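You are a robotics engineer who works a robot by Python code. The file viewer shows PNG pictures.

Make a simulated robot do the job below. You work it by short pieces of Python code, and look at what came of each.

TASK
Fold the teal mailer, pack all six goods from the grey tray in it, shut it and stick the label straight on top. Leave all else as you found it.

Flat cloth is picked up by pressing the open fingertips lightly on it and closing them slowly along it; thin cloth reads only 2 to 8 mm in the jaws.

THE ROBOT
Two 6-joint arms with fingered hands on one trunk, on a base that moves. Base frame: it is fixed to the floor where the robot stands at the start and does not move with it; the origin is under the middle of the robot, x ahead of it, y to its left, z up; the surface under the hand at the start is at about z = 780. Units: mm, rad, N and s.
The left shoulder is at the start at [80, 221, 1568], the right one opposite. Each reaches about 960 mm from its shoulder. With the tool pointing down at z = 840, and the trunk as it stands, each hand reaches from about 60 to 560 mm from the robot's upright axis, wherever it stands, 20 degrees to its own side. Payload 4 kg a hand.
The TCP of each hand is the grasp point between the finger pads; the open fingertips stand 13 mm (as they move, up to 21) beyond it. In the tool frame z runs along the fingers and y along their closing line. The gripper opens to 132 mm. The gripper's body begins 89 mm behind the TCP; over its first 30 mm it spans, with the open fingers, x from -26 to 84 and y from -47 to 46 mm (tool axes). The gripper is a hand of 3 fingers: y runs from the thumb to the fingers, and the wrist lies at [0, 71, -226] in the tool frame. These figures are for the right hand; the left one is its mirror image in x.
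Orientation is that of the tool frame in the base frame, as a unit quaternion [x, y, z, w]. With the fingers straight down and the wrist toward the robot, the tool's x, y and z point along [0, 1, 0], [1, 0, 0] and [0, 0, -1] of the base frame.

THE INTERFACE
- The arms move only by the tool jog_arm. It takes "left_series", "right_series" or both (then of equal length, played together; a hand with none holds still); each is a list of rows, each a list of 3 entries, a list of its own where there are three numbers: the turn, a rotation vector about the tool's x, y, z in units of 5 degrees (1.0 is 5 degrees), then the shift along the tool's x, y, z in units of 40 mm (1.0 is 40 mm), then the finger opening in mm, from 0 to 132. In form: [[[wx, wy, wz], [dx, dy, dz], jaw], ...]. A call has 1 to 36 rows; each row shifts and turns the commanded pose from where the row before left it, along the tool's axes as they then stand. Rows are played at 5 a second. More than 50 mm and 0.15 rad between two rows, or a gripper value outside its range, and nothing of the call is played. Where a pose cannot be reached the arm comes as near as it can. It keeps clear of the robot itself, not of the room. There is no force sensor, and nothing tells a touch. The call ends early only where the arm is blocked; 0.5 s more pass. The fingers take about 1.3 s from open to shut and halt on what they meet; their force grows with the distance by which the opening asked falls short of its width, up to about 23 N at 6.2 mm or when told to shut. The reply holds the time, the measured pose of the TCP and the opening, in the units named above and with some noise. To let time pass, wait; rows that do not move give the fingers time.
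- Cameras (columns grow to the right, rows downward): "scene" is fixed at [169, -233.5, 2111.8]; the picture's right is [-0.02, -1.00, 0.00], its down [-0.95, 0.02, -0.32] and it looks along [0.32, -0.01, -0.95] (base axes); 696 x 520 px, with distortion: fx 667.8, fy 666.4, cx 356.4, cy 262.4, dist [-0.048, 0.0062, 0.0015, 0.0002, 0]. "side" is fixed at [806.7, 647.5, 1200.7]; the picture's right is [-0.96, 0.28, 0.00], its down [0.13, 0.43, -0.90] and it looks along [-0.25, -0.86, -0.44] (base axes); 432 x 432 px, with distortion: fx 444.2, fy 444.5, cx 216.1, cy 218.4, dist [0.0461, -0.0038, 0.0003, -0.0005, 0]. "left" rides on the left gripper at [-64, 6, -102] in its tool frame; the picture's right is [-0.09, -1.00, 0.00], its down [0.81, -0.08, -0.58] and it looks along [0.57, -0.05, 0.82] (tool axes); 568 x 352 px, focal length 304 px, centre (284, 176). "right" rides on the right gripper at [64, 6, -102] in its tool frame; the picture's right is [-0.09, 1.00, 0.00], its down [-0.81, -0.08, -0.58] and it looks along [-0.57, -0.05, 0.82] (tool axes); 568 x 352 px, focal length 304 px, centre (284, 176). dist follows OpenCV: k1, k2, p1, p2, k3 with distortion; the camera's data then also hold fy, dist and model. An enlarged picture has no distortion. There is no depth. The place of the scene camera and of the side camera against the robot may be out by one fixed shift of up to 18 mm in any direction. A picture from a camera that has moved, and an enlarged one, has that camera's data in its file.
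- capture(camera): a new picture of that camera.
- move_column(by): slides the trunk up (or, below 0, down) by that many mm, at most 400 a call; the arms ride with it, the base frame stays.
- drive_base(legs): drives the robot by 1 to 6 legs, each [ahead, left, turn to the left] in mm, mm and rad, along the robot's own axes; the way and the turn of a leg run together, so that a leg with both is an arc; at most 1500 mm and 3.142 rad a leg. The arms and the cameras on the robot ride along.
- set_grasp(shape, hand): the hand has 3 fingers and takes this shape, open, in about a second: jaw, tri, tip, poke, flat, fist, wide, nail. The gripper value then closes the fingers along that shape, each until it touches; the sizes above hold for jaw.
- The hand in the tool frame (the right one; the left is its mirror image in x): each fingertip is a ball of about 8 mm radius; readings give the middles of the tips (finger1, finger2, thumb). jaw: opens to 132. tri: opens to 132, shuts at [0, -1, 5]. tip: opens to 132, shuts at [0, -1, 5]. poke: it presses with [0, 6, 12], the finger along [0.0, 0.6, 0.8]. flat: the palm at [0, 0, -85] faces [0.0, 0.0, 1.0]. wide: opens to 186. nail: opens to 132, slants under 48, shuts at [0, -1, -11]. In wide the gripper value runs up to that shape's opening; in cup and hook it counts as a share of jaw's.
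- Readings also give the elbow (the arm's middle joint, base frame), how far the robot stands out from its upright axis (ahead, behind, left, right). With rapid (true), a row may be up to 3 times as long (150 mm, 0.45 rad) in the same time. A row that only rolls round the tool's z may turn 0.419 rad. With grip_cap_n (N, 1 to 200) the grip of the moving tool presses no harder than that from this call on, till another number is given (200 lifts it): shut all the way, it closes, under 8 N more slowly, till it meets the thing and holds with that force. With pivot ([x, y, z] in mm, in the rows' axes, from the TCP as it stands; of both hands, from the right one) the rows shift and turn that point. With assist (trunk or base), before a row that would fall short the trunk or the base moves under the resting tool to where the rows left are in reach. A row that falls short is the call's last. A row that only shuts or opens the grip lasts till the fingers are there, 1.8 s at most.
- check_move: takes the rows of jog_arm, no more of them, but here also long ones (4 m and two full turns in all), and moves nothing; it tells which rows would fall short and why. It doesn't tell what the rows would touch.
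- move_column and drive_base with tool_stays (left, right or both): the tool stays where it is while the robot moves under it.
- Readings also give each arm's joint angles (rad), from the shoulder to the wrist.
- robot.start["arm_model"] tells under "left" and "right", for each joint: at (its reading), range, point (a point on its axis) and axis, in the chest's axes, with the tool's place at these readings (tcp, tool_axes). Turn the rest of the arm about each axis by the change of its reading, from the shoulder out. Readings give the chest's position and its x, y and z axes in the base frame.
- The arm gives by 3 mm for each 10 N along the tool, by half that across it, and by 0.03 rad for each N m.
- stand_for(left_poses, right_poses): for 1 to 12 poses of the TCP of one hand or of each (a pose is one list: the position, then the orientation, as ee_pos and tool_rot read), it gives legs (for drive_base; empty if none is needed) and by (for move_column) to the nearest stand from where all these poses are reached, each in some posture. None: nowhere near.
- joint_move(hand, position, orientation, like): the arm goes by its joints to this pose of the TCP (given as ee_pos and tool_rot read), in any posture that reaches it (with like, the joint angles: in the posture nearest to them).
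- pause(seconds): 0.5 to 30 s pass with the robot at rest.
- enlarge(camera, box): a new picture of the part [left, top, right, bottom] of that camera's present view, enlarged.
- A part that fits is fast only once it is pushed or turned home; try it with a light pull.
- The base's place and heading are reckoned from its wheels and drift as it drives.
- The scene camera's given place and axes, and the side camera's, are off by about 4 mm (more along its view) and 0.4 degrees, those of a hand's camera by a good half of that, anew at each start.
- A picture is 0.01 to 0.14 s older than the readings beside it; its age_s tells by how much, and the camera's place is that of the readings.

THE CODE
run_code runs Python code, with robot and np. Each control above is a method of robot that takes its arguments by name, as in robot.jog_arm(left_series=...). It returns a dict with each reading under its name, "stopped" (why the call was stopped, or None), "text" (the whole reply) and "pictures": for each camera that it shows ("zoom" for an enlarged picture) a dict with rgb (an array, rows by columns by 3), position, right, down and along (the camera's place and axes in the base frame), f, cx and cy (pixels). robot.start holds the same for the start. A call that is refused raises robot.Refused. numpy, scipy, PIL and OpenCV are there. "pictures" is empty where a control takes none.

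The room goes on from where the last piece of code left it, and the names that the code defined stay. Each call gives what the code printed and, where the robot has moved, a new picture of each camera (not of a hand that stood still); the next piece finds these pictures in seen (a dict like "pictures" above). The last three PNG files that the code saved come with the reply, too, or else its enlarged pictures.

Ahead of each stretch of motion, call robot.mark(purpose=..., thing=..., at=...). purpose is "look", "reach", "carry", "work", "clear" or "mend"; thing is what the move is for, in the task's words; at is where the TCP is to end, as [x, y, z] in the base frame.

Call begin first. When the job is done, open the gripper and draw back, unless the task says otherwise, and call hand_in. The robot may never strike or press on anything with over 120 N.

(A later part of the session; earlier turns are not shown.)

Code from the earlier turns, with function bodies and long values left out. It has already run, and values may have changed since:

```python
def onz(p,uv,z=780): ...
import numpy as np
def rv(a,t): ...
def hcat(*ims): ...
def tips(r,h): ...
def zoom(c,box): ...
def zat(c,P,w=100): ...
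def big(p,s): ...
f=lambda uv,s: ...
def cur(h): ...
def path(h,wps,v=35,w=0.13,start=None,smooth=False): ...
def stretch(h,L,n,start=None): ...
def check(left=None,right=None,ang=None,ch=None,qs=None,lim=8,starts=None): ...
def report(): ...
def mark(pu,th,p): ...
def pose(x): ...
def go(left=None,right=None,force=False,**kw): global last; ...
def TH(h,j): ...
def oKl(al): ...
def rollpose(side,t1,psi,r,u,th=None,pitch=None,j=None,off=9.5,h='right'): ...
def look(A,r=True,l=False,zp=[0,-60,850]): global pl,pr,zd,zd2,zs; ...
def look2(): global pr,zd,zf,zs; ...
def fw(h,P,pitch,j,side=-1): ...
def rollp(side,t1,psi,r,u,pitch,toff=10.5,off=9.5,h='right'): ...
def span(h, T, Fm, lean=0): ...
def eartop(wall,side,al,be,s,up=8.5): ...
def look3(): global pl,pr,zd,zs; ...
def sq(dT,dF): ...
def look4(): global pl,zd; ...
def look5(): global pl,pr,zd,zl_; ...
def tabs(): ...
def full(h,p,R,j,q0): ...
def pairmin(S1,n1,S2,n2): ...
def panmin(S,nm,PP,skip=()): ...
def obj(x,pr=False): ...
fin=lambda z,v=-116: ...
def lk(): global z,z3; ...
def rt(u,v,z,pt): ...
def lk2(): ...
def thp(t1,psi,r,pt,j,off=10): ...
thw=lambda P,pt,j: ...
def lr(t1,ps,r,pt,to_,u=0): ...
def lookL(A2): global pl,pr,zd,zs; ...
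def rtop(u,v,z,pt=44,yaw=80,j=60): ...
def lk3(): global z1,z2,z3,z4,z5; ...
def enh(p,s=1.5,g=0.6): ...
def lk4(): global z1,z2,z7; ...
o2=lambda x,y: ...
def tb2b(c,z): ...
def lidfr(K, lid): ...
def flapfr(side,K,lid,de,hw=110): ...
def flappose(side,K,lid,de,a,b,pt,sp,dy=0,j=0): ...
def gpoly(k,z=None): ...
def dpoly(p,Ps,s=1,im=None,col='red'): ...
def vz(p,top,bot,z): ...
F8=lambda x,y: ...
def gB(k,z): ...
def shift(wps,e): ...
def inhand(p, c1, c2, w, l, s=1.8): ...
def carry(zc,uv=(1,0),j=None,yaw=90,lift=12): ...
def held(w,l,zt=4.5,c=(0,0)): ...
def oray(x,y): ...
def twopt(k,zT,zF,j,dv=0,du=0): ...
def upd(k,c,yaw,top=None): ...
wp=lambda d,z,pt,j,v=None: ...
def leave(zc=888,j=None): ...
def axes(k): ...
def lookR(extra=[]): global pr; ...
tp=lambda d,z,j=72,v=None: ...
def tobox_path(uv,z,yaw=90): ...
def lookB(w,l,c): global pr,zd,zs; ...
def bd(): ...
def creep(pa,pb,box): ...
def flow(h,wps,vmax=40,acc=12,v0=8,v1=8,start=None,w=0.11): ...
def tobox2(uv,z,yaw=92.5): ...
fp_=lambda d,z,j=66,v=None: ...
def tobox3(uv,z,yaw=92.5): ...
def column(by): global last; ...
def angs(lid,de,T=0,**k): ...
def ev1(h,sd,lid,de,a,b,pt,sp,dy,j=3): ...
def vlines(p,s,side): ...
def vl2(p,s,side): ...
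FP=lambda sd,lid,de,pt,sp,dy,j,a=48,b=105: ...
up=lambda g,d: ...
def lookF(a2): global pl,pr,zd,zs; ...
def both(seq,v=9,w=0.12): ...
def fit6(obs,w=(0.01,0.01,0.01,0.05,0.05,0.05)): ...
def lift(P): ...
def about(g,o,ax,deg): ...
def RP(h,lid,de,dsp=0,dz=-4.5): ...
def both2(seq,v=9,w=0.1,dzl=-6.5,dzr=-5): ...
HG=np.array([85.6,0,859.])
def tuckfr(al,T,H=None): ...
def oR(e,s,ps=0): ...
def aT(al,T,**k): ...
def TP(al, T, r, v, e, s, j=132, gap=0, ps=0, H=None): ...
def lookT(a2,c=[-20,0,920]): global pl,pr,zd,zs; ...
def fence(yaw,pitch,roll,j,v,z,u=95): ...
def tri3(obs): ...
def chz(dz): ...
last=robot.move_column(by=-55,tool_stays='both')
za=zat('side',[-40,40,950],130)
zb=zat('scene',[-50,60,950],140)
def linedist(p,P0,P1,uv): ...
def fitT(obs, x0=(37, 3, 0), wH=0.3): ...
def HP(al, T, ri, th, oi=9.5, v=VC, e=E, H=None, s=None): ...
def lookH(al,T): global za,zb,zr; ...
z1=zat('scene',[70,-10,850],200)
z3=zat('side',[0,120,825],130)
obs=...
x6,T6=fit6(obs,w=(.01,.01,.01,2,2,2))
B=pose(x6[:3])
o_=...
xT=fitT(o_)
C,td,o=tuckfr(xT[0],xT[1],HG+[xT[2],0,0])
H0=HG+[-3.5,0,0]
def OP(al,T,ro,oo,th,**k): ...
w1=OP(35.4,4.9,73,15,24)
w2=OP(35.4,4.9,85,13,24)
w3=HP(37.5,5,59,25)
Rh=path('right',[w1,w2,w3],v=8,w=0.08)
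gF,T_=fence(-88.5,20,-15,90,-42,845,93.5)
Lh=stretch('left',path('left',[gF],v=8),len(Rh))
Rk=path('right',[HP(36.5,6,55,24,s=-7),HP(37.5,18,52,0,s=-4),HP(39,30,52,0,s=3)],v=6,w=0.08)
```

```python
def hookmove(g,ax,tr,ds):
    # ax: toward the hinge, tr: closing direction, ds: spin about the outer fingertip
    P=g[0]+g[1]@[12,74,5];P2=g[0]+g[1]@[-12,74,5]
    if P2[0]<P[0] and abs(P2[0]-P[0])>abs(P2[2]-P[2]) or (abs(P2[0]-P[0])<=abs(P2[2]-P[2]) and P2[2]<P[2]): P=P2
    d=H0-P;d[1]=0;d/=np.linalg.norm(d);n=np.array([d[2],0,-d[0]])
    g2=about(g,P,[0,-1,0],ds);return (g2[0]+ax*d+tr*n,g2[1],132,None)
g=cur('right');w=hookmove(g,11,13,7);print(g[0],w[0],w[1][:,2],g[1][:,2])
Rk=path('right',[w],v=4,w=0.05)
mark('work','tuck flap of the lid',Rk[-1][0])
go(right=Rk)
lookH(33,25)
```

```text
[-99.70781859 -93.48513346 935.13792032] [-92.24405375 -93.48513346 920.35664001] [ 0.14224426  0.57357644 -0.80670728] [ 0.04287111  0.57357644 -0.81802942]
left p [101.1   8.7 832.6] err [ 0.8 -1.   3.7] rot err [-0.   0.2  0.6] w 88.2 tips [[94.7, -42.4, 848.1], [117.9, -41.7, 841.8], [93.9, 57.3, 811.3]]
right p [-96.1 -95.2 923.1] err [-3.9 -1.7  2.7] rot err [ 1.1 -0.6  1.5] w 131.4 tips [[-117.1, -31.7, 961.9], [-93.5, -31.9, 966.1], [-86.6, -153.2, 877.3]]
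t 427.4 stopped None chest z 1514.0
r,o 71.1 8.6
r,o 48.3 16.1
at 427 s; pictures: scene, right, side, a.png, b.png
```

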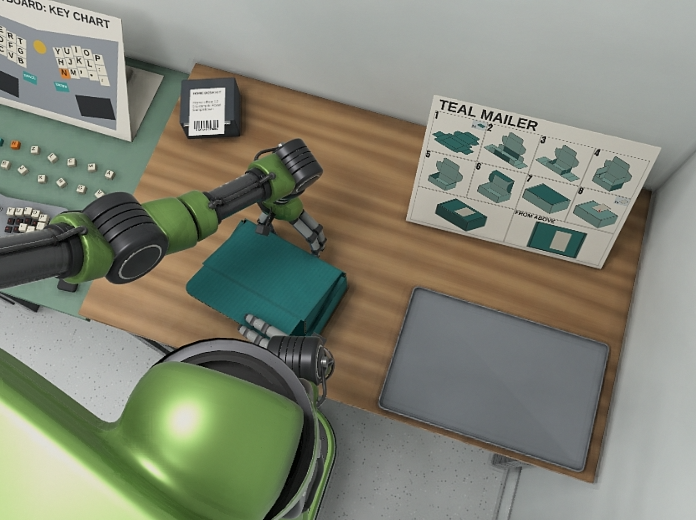

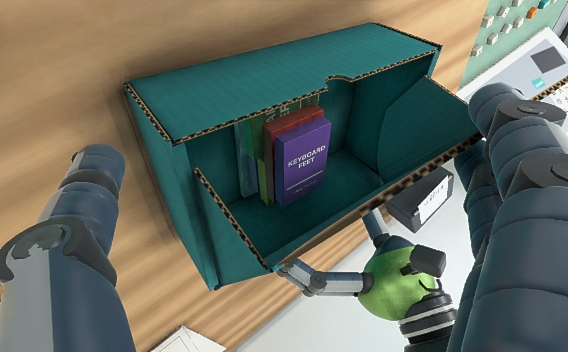

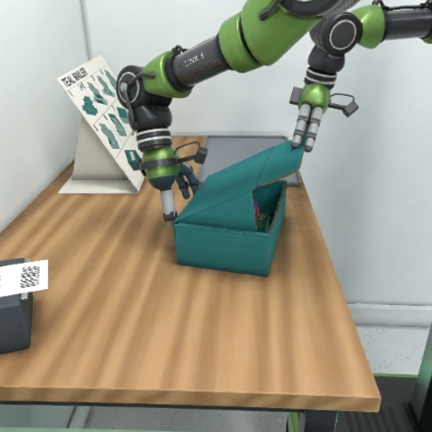

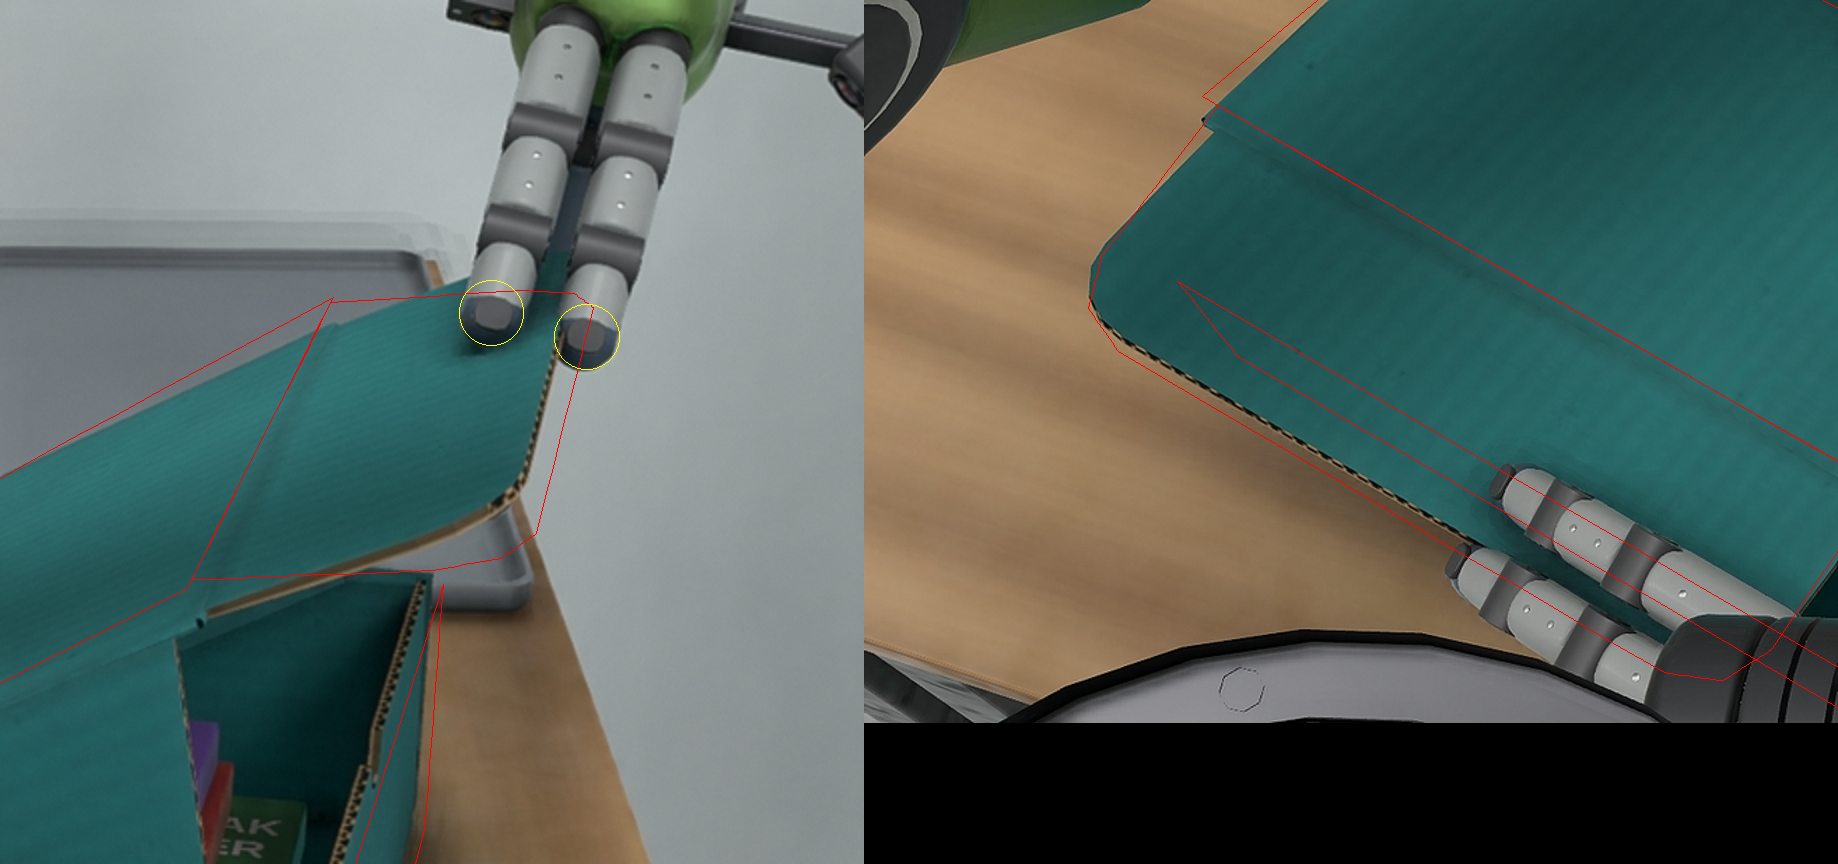

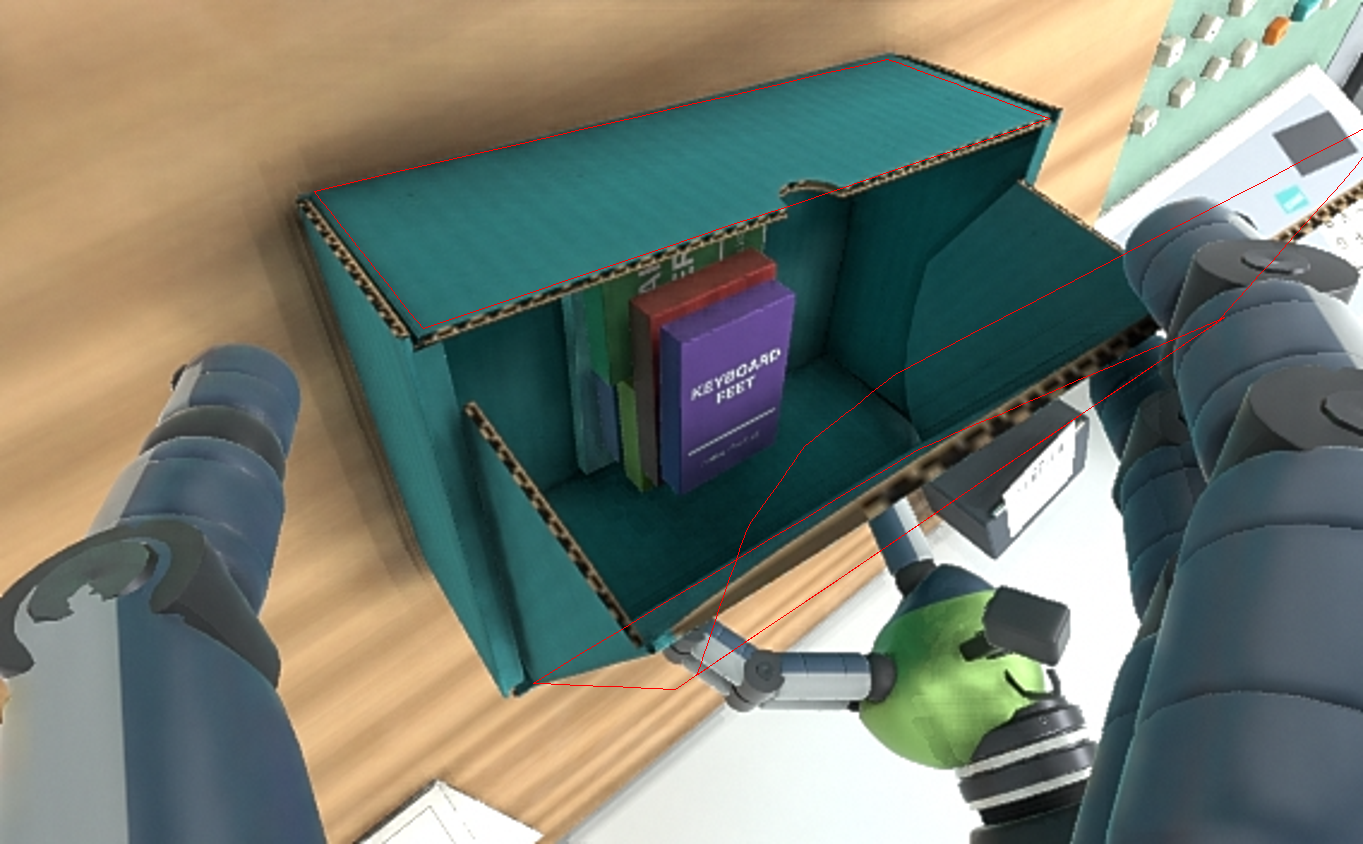

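```python
g=cur('right');w=hookmove(g,7,8,7)
Rk=path('right',[w],v=3.5,w=0.05)
mark('work','tuck flap of the lid',Rk[-1][0])
go(right=Rk)
lookH(34,35)
```

```text
left p [103.8   8.  833. ] err [ 3.6 -1.7  4.1] rot err [ 0.  -0.1  1.2] w 81.3 tips [[97.7, -44.2, 848.8], [120.3, -36.7, 840.1], [96.7, 50.4, 814.0]]
right p [-88.  -95.6 916. ] err [-2.6 -2.1  3.4] rot err [ 1.2 -0.9  2.3] w 131.5 tips [[-114.2, -32.3, 950.6], [-91.6, -32.6, 959.3], [-72.1, -153.1, 871.5]]
t 428.7 stopped None chest z 1513.7
r,o 67.7 6.1
r,o 44.9 14.4
at 429 s; pictures: scene, right, left, side, a.png, b.png
```

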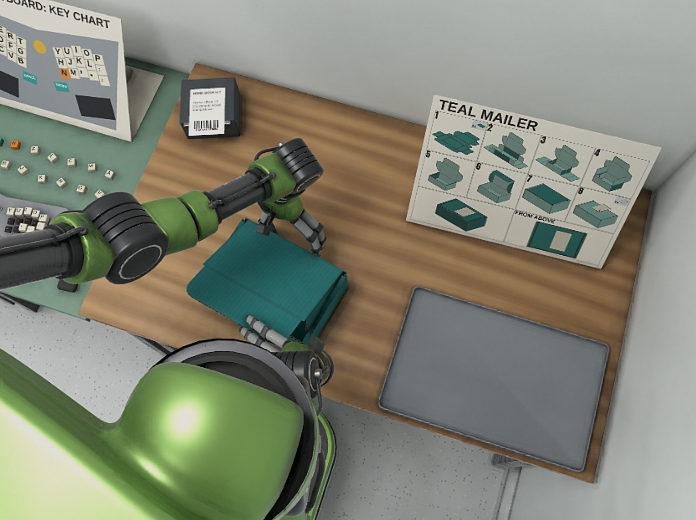

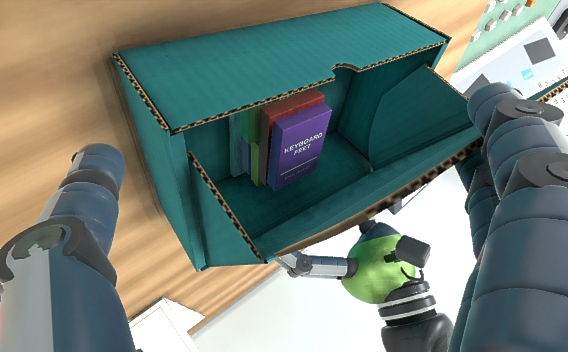

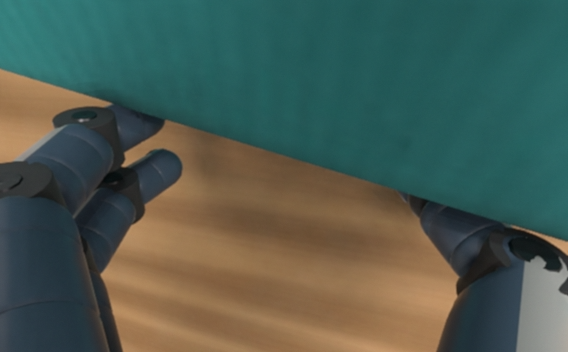

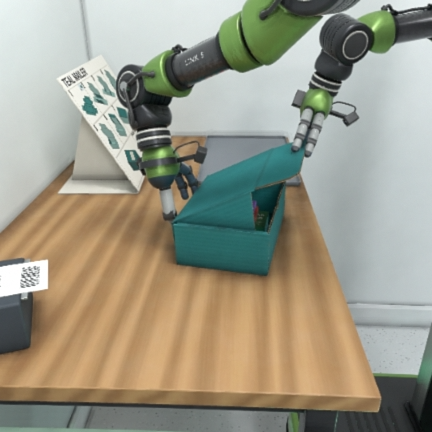

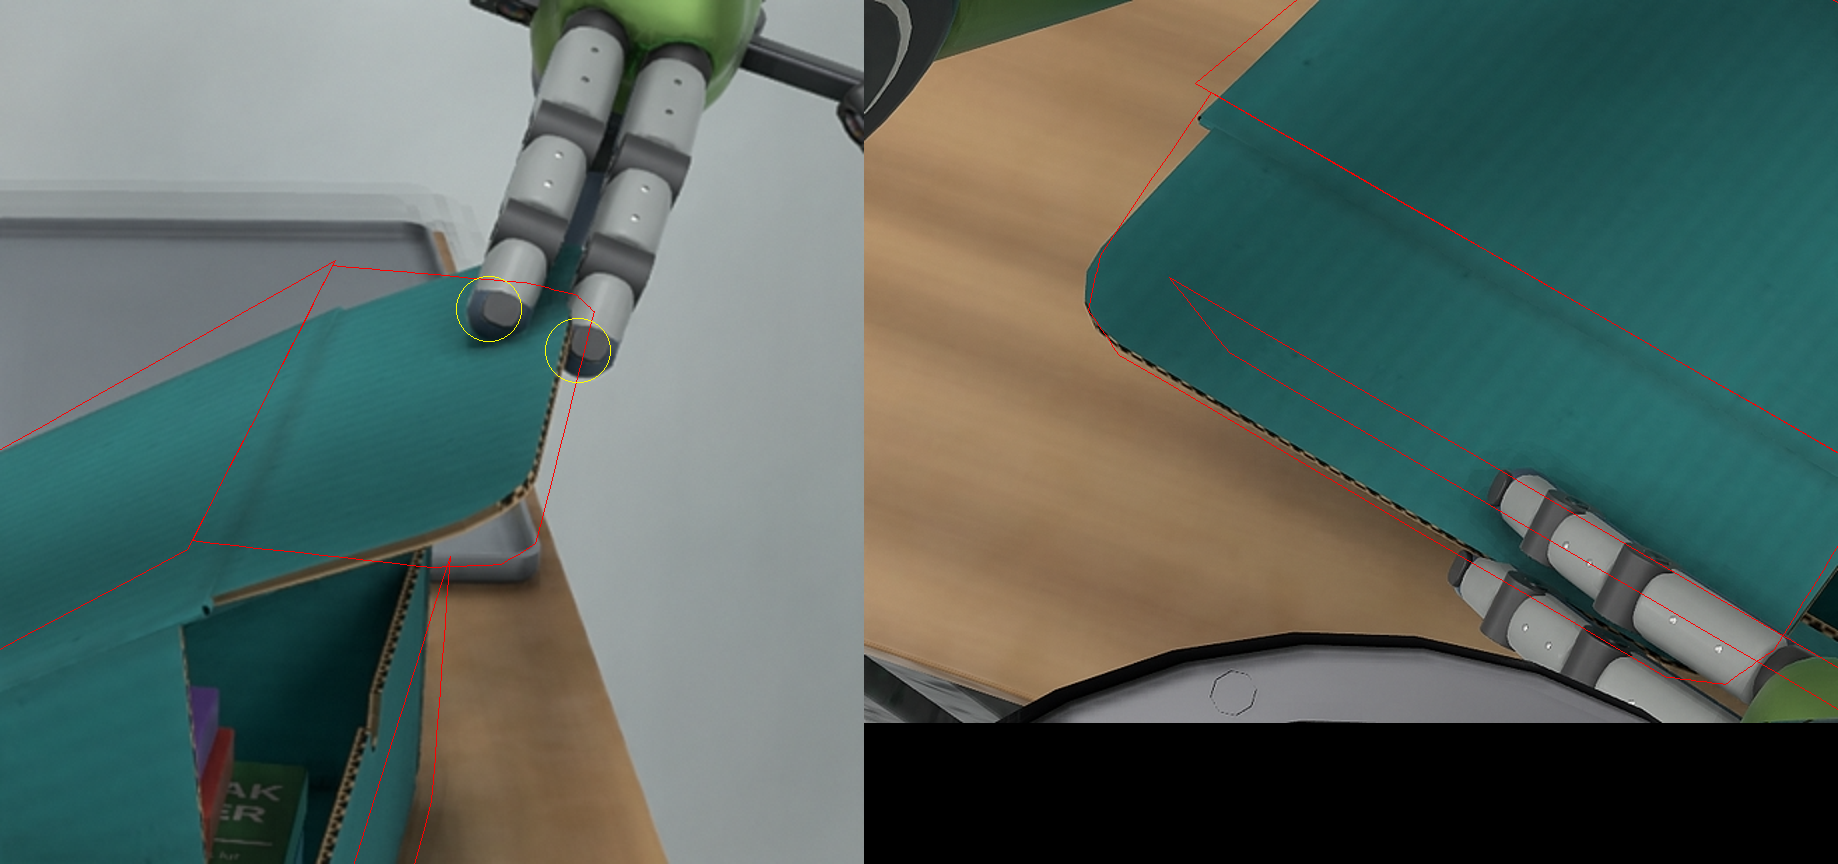

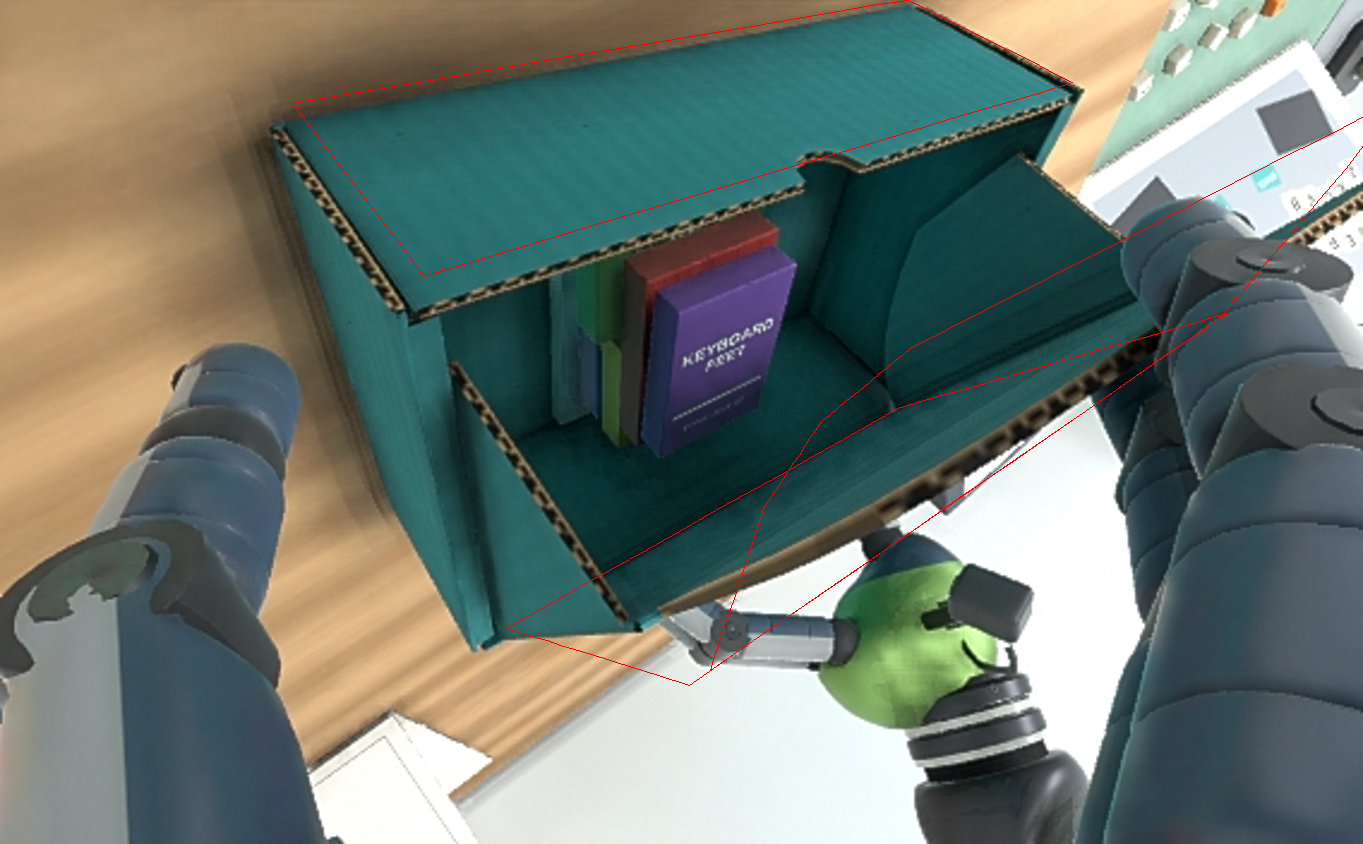

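```python
o_=[(za,f((207,608),2),0,0,110),(za,f((338,308),2),0,1,-110),(za,f((568,345),2),71,0),(za,f((536,470),2),71,0,85),
(zb,f((1200-864,119),1.4),0,0,110),(zb,f((1200-864,397),1.4),71,0),(zb,f((1440-864,535),1.4),71,0)]
xT=fitT(o_,wH=0.05)
C,td,o=tuckfr(xT[0],xT[1],HG+[xT[2],0,0])
for t_ in B.inv(tips(last,'right')):print(((t_-C)@td).round(1),((t_-C)@o).round(1),t_[1].round(1))
z1=zat('side',C+65*td+[0,-32,0],50);z2=zoom('right',[420,60,568,220]);z3=zat('side',[40,80,850],130)
hcat(enh(z1,2,0.7),enh(z3,2,0.7)).save('a.png');enh(z2,2.2,0.6).save('b.png')
```

```text
alpha,T,dH [28.3  5.4  3. ] res [ 0.5  0.1  3.  -0.7  0.4 -0.3  1.4 -1.  -1.  -1.9 -1.3  0.1]
68.1 -8.9 -32.3
50.6 7.9 -32.6
-1.4 -65.5 -153.1
at 429 s; pictures: a.png, b.png
```

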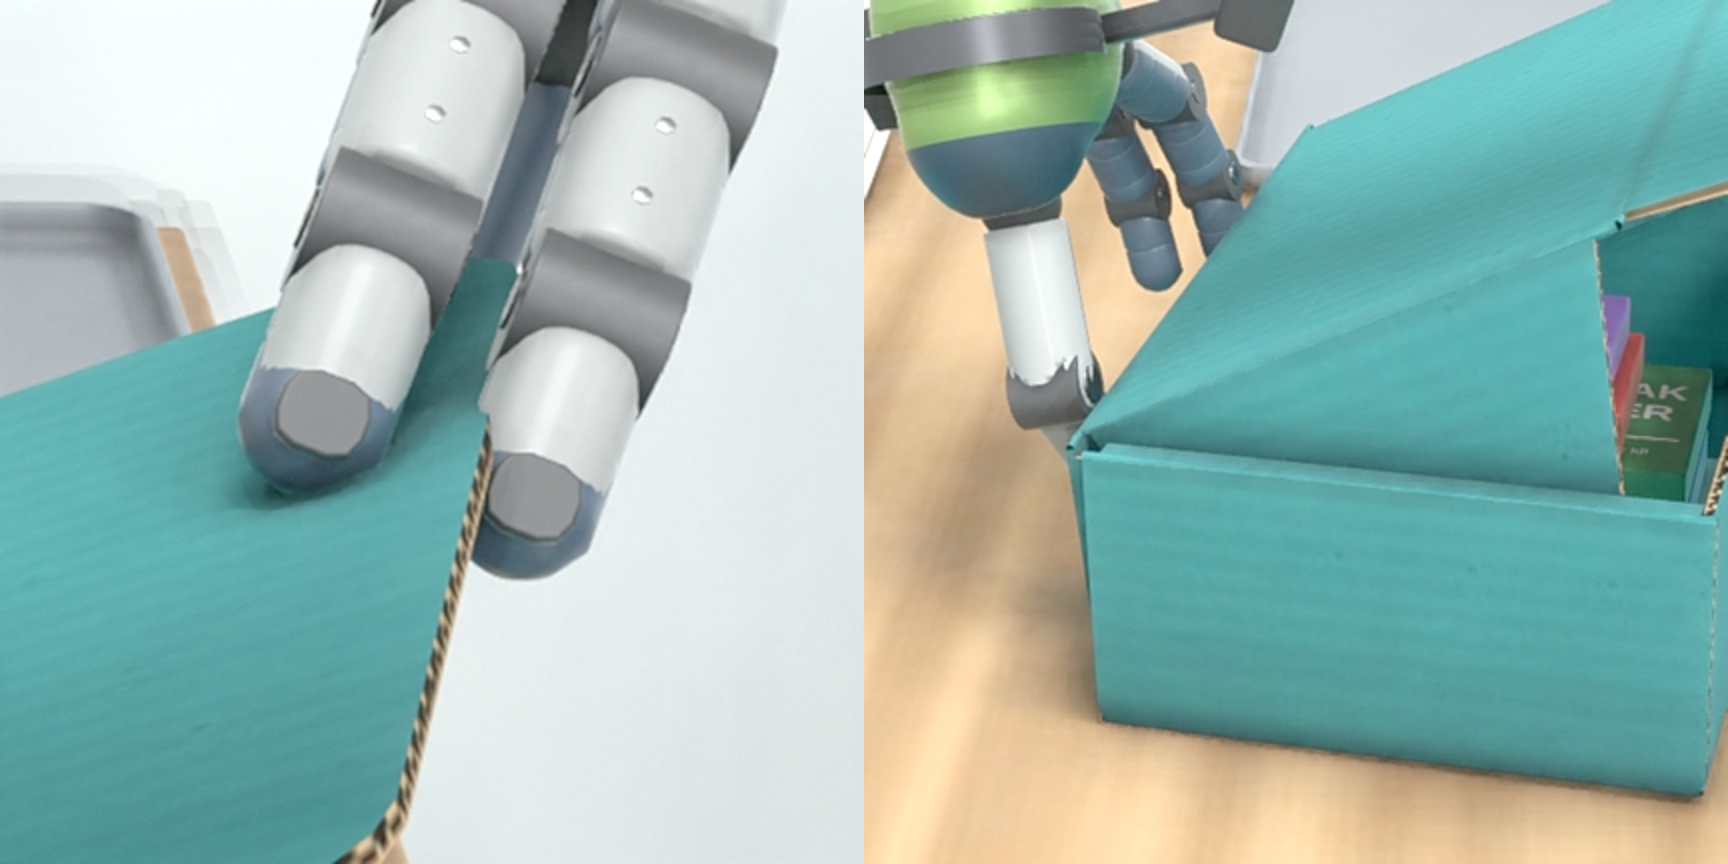

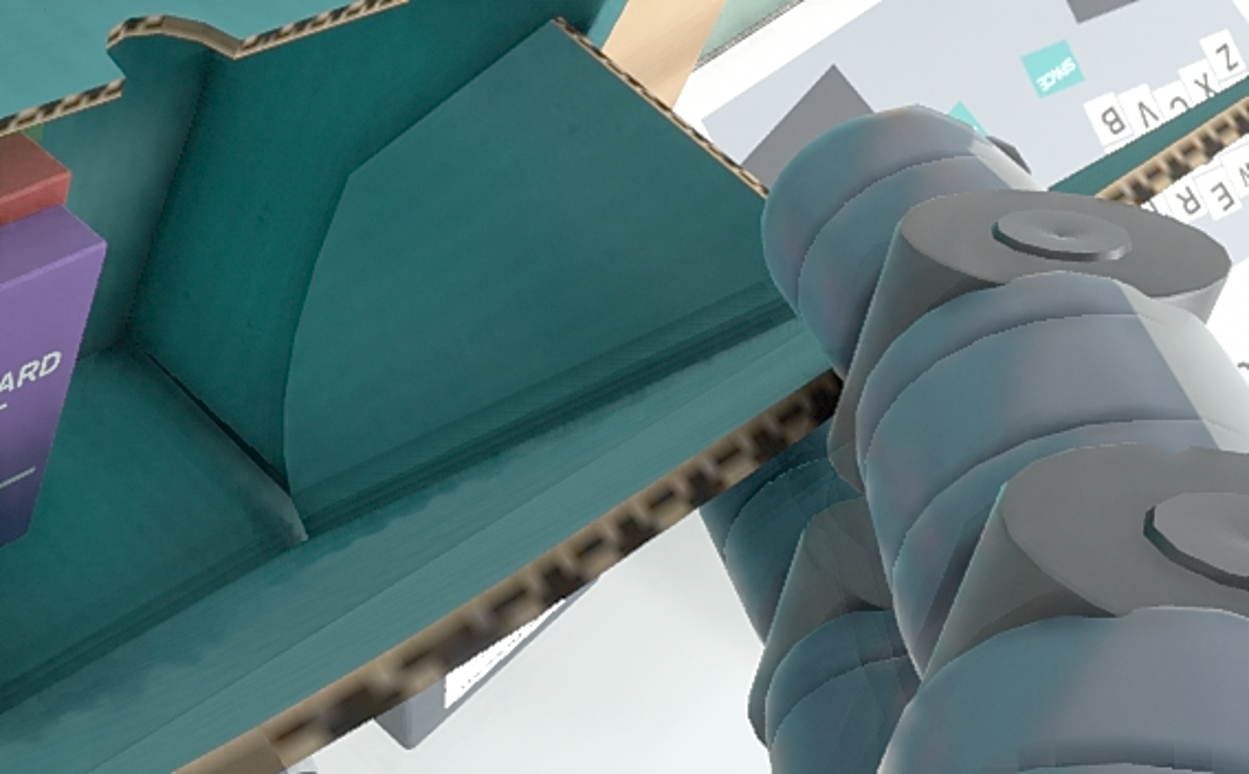

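```python
H0=HG+[-0.5,0,0]
g=cur('right');w0=hookmove(g,-9,0,-4);w1=HP(28,4,57.5,11)
print(g[0],w0[0],w1[0])
Rk=path('right',[w0,w1],v=6,w=0.1)
check(right=Rk,lim=5)
mark('mend','tuck flap of the lid: free its edge from between the fingers',Rk[-1][0])
go(right=Rk)
lookH(28,4)
z1=zat('side',tuckfr(28,4)[0]+65*tuckfr(28,4)[1]+[0,-32,0],50);enh(z1,2,0.7).save('c.png')
```

```text
[-85.37669485 -93.48513346 912.58151332] [-95.95553675 -93.48513346 914.76667977] [-122.24080798  -93.48513346  929.16752736]
rows 7 margins {'left': (np.float64(0.45), 'j4', 6), 'right': (np.float64(0.13), 'j6', 6)} max dq {'left': np.float64(0.07), 'right': np.float64(0.11)}
   hands ((136.8), 'cam', 'f2tip', 0)
left p [ 99.9   9.4 829.7] err [-0.4 -0.3  0.8] rot err [-0.1  0.3  0. ] w 91.6 tips [[92.5, -42.7, 845.4], [115.9, -41.3, 838.1], [92.5, 58.7, 807.1]]
right p [-121.2  -95.3  930.4] err [ 1.  -1.8  1.2] rot err [ 0.1 -0.4  0.2] w 131.5 tips [[-125.0, -30.9, 972.3], [-102.8, -35.8, 958.3], [-131.2, -154.3, 886.0]]
t 430.7 stopped None chest z 1514.9
r,o 83.4 7.2
r,o 57.5 3.5
at 431 s; pictures: scene, right, left, side, a.png, b.png, c.png
```

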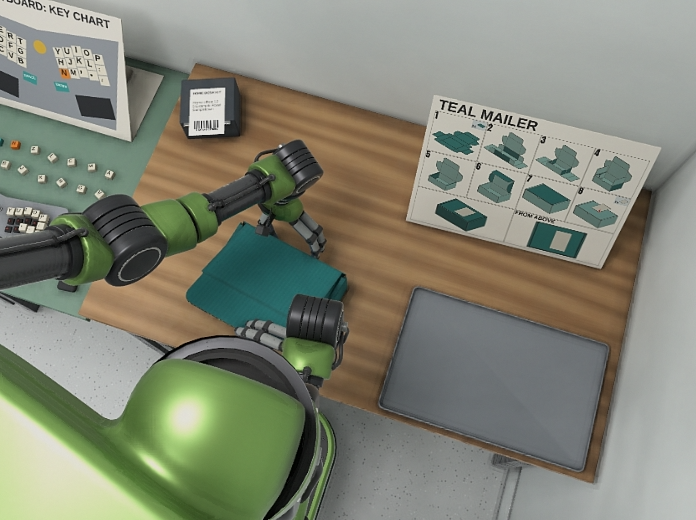

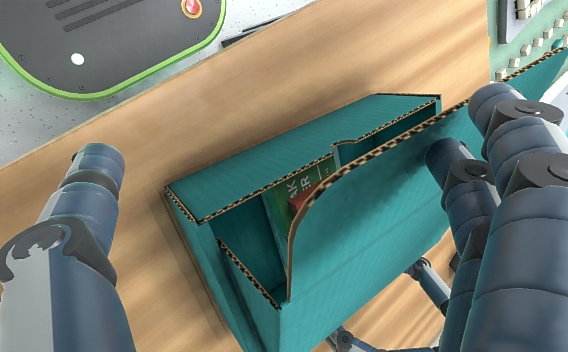

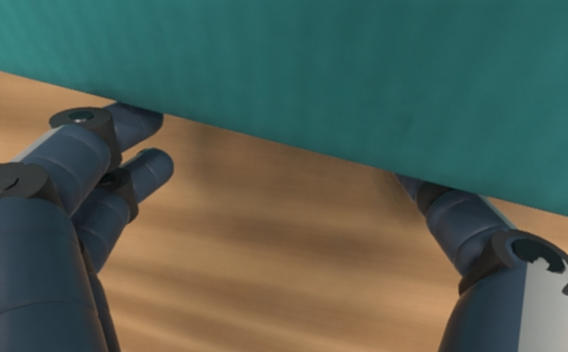

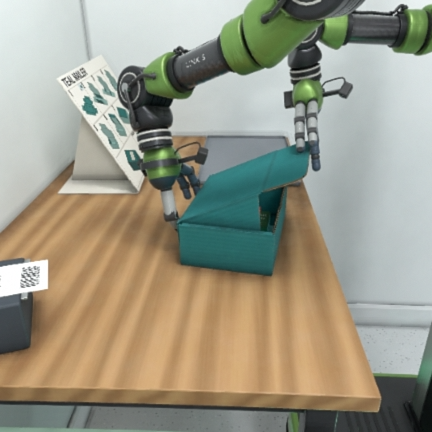

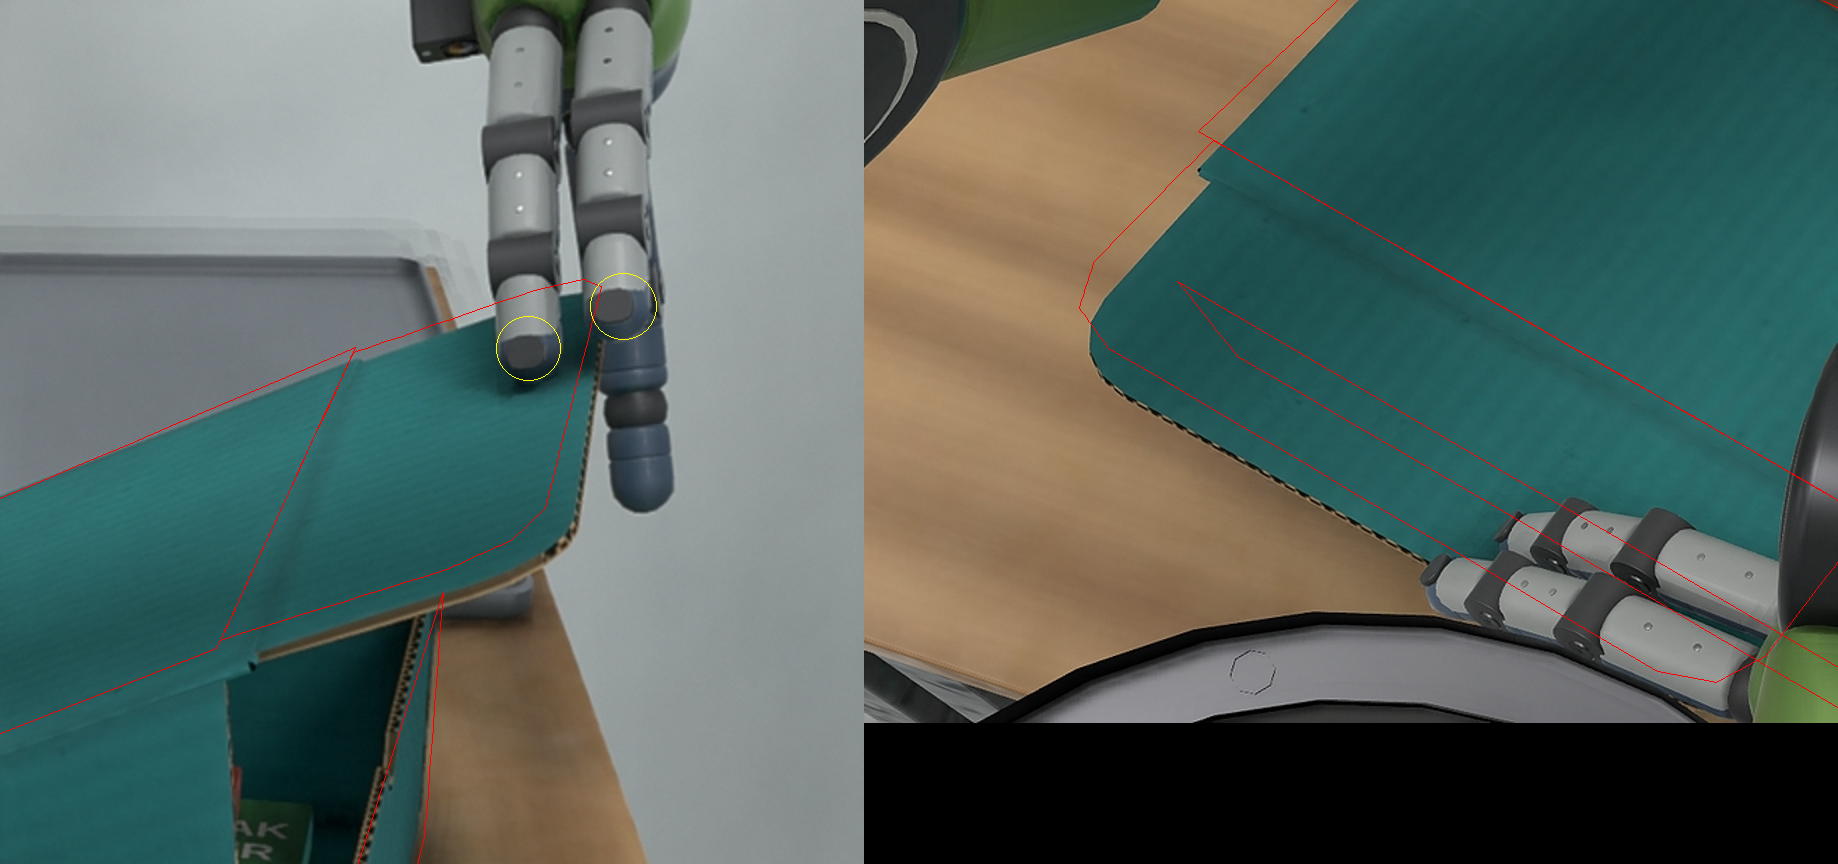

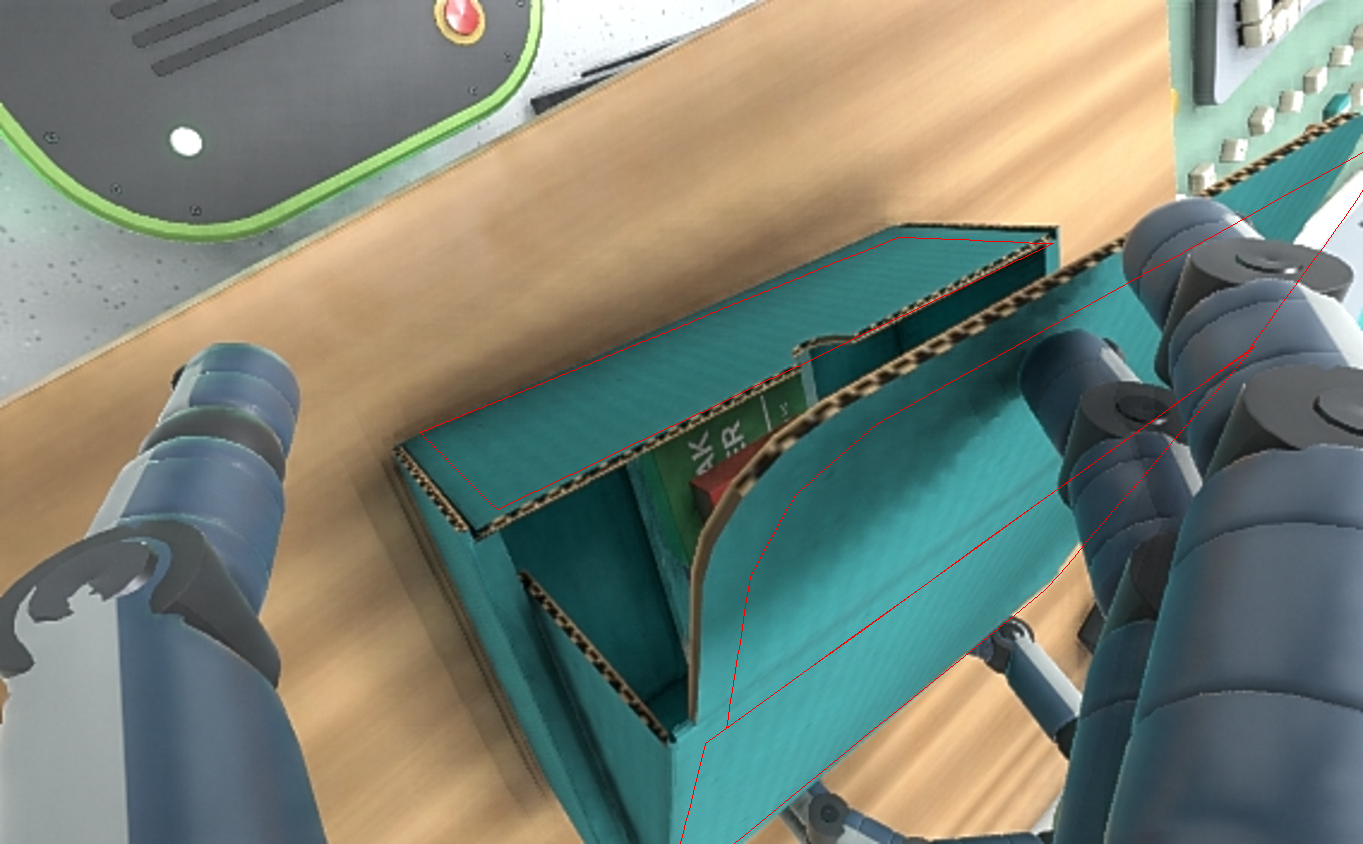

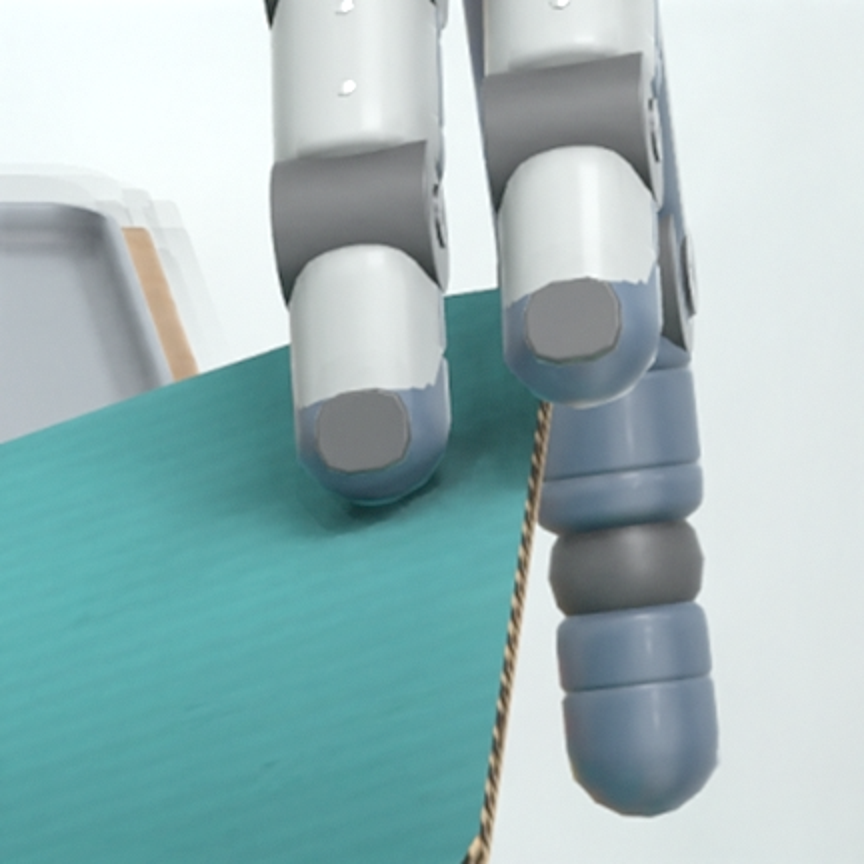

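```python
print(last['right_fingertips'],last['right_width'],last['left_fingertips'])
o_=[(za,f((253,665),2),0,0,110),(za,f((360,359),2),0,1,-110),(za,f((601,360),2),71,0),(za,f((576,520),2),71,0,85),
(zb,f((1200-864,172),1.4),0,0,110),(zb,f((1200-864,440),1.4),71,0),(zb,f((1400-864,547),1.4),71,0)]
xT=fitT(o_,wH=0.05)
z1=zat('scene',[70,-10,850],200);z3=zat('side',[0,120,825],130)
big(z1,1.8).save('a.png');big(z3,2.2).save('c.png')
r_=robot.capture(camera='right');print([k for k in r_.keys()]);print(r_['text'][:1500])
```

```text
[[12.5, 75.8, 4.3], [-12.2, 66.6, 8.6], [0.4, -74.4, 3.3]] 131.5 [[-12.6, 53.2, 5.7], [12.0, 52.1, 6.3], [0.1, -54.5, 5.0]]
alpha,T,dH [26.3  1.  -5.1] res [-1.1  1.   4.8  0.3  1.8 -1.3  0.8 -3.6 -3.8 -2.5 -0.1 -0.3]
['stopped', 'text', 'taken', 'pictures']
taken
at 431 s; pictures: a.png, c.png
```

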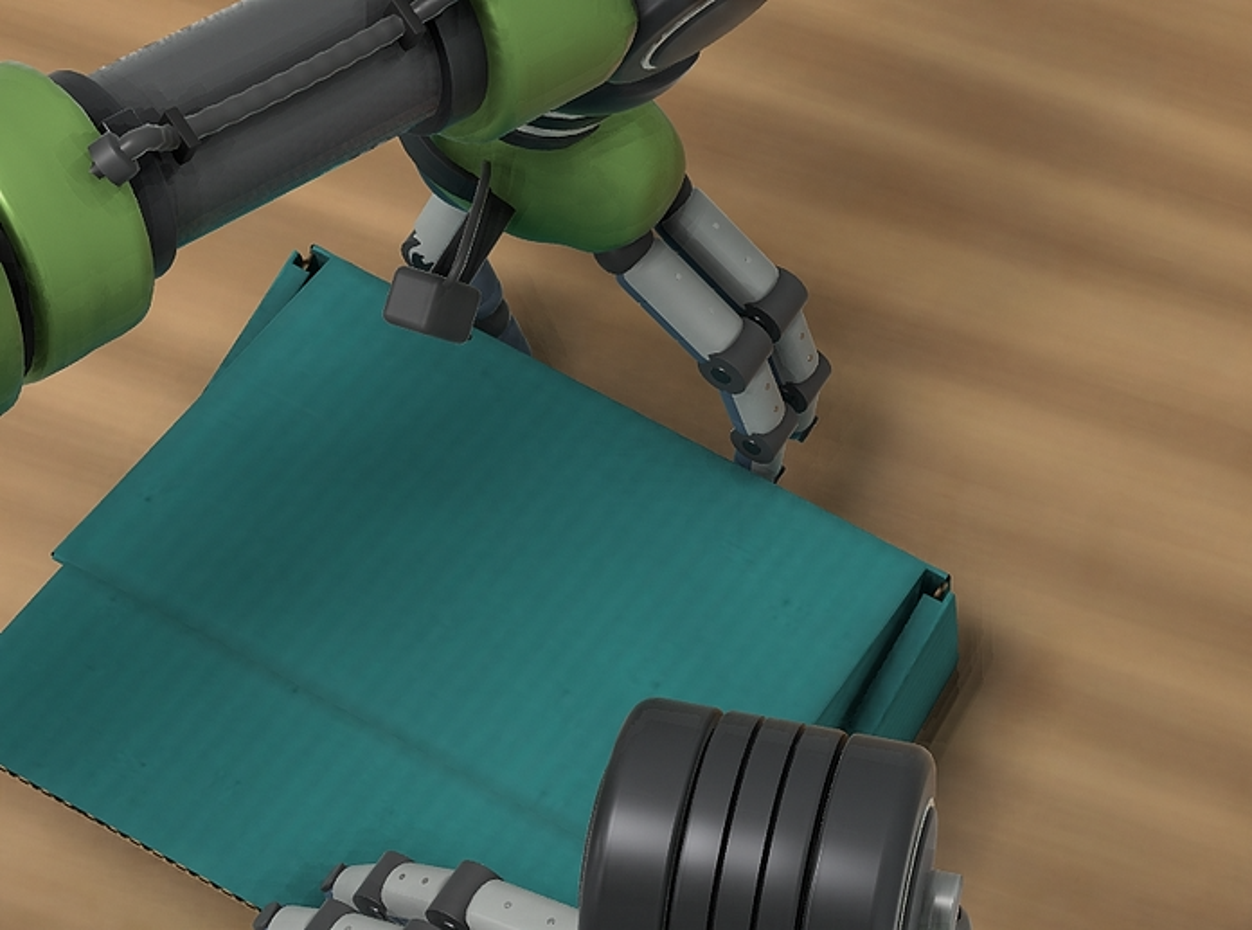

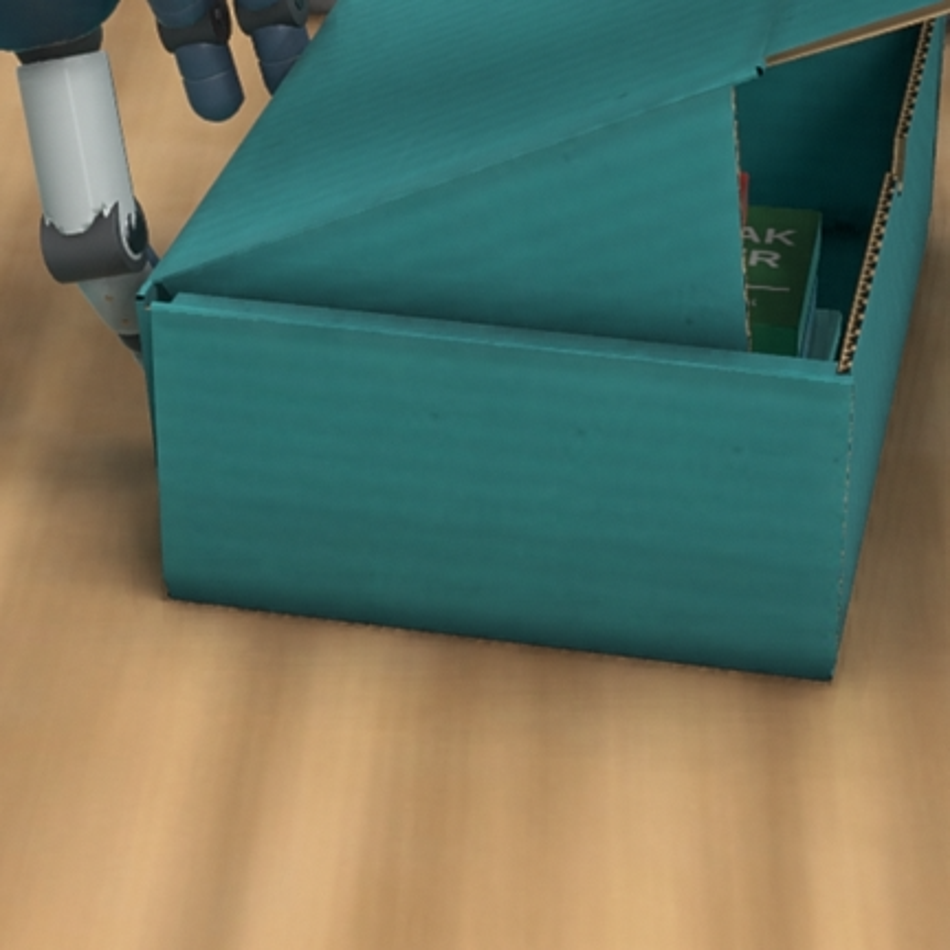

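```python
obs=[(z1,f((295,251),1.8),[80,120.5,861.5]),(z1,f((955,596),1.8),[80,-120.5,861.5]),
(z3,f((153,308),2.2),[80,120.5,861.5]),(z3,f((849,382),2.2),[-80,120.5,861.5]),(z3,f((831,680),2.2),[-80,120.5,781]),(z3,f((168,597),2.2),[80,120.5,781])]
x6,T6=fit6(obs,w=(.01,.01,.01,2,2,2))
B=pose(x6[:3]);print(np.degrees(B.th))
xT=fitT(o_,wH=0.05)
H0=HG+[xT[2],0,0]
def rep2(al,T):
    C,td,o=tuckfr(al,T,H0)
    for t_ in B.inv(tips(last,'right')):print(((t_-C)@td).round(1),((t_-C)@o).round(1),t_[1].round(1))
rep2(xT[0],xT[1]);report()
```

```text
du dv yaw dz pitch roll [-0.73 -2.89  1.26 -0.31  0.09 -0.37] res [ 1.8  0.3 -2.2 -1.2  0.3 -1.3  0.2 -1.   0.1  0.7  0.2  0.2]
-29.376333151488588
alpha,T,dH [26.   2.  -2.5] res [ 0.7  0.1  1.8 -0.5  0.5  0.1  1.1 -0.6 -0.9 -1.9 -0.8 -0.1]
81.2 13.3 -25.2
55.3 9.6 -30.7
54.2 -69.0 -148.5
left p [100.8  10.1 829.7] err [-0.4 -0.3  0.8] rot err [-0.   0.3  0. ] w 91.6 tips [[92.3, -41.9, 845.4], [115.8, -41.0, 838.1], [94.6, 59.5, 807.1]]
right p [-122.5  -89.7  930.4] err [ 1.  -1.8  1.2] rot err [ 0.1 -0.5  0.2] w 131.5 tips [[-124.9, -25.2, 972.3], [-102.8, -30.7, 958.3], [-133.8, -148.5, 886.0]]
t 430.7 stopped None chest z 1514.9
at 431 s; pictures: none, as the robot has not moved
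```

```python
g=cur('right');Pi=g[0]+g[1]@[-12.2,66.6,8.6]
w=about(g,Pi,[0,-1,0],19);w=(w[0],rv([0,0,1],0)@w[1],132,None)
Rk=path('right',[w],v=8,w=0.11)
mark('mend','tuck flap of the lid: hook its free edge',Rk[-1][0])
go(right=Rk);print(last['right_fingertips'])
lookH(26,2)
def zc(al,T):
    C,td,o=tuckfr(al,T,H0);z=zat('side',C+65*td+[0,-30,0],50);return enh(z,2,0.7)
zc(26,2).save('c.png')
```

```text
left p [100.9  10.2 829.7] err [-0.4 -0.2  0.8] rot err [-0.   0.3  0. ] w 92.1 tips [[92.5, -41.7, 844.9], [115.8, -40.8, 838.1], [94.6, 59.7, 807.1]]
right p [-113.7  -89.1  924.1] err [-0.3 -1.2  0. ] rot err [ 0.1 -0.1  0.3] w 131.5 tips [[-128.3, -26.0, 961.9], [-104.6, -26.2, 963.7], [-110.2, -147.8, 878.4]]
t 432.8 stopped None chest z 1515.0
[[11.5, 74.0, 4.6], [-12.2, 73.7, 5.3], [0.4, -74.4, 3.3]]
r,o 80.0 2.7
r,o 59.2 13.9
at 433 s; pictures: scene, right, side, a.png, b.png, c.png
```

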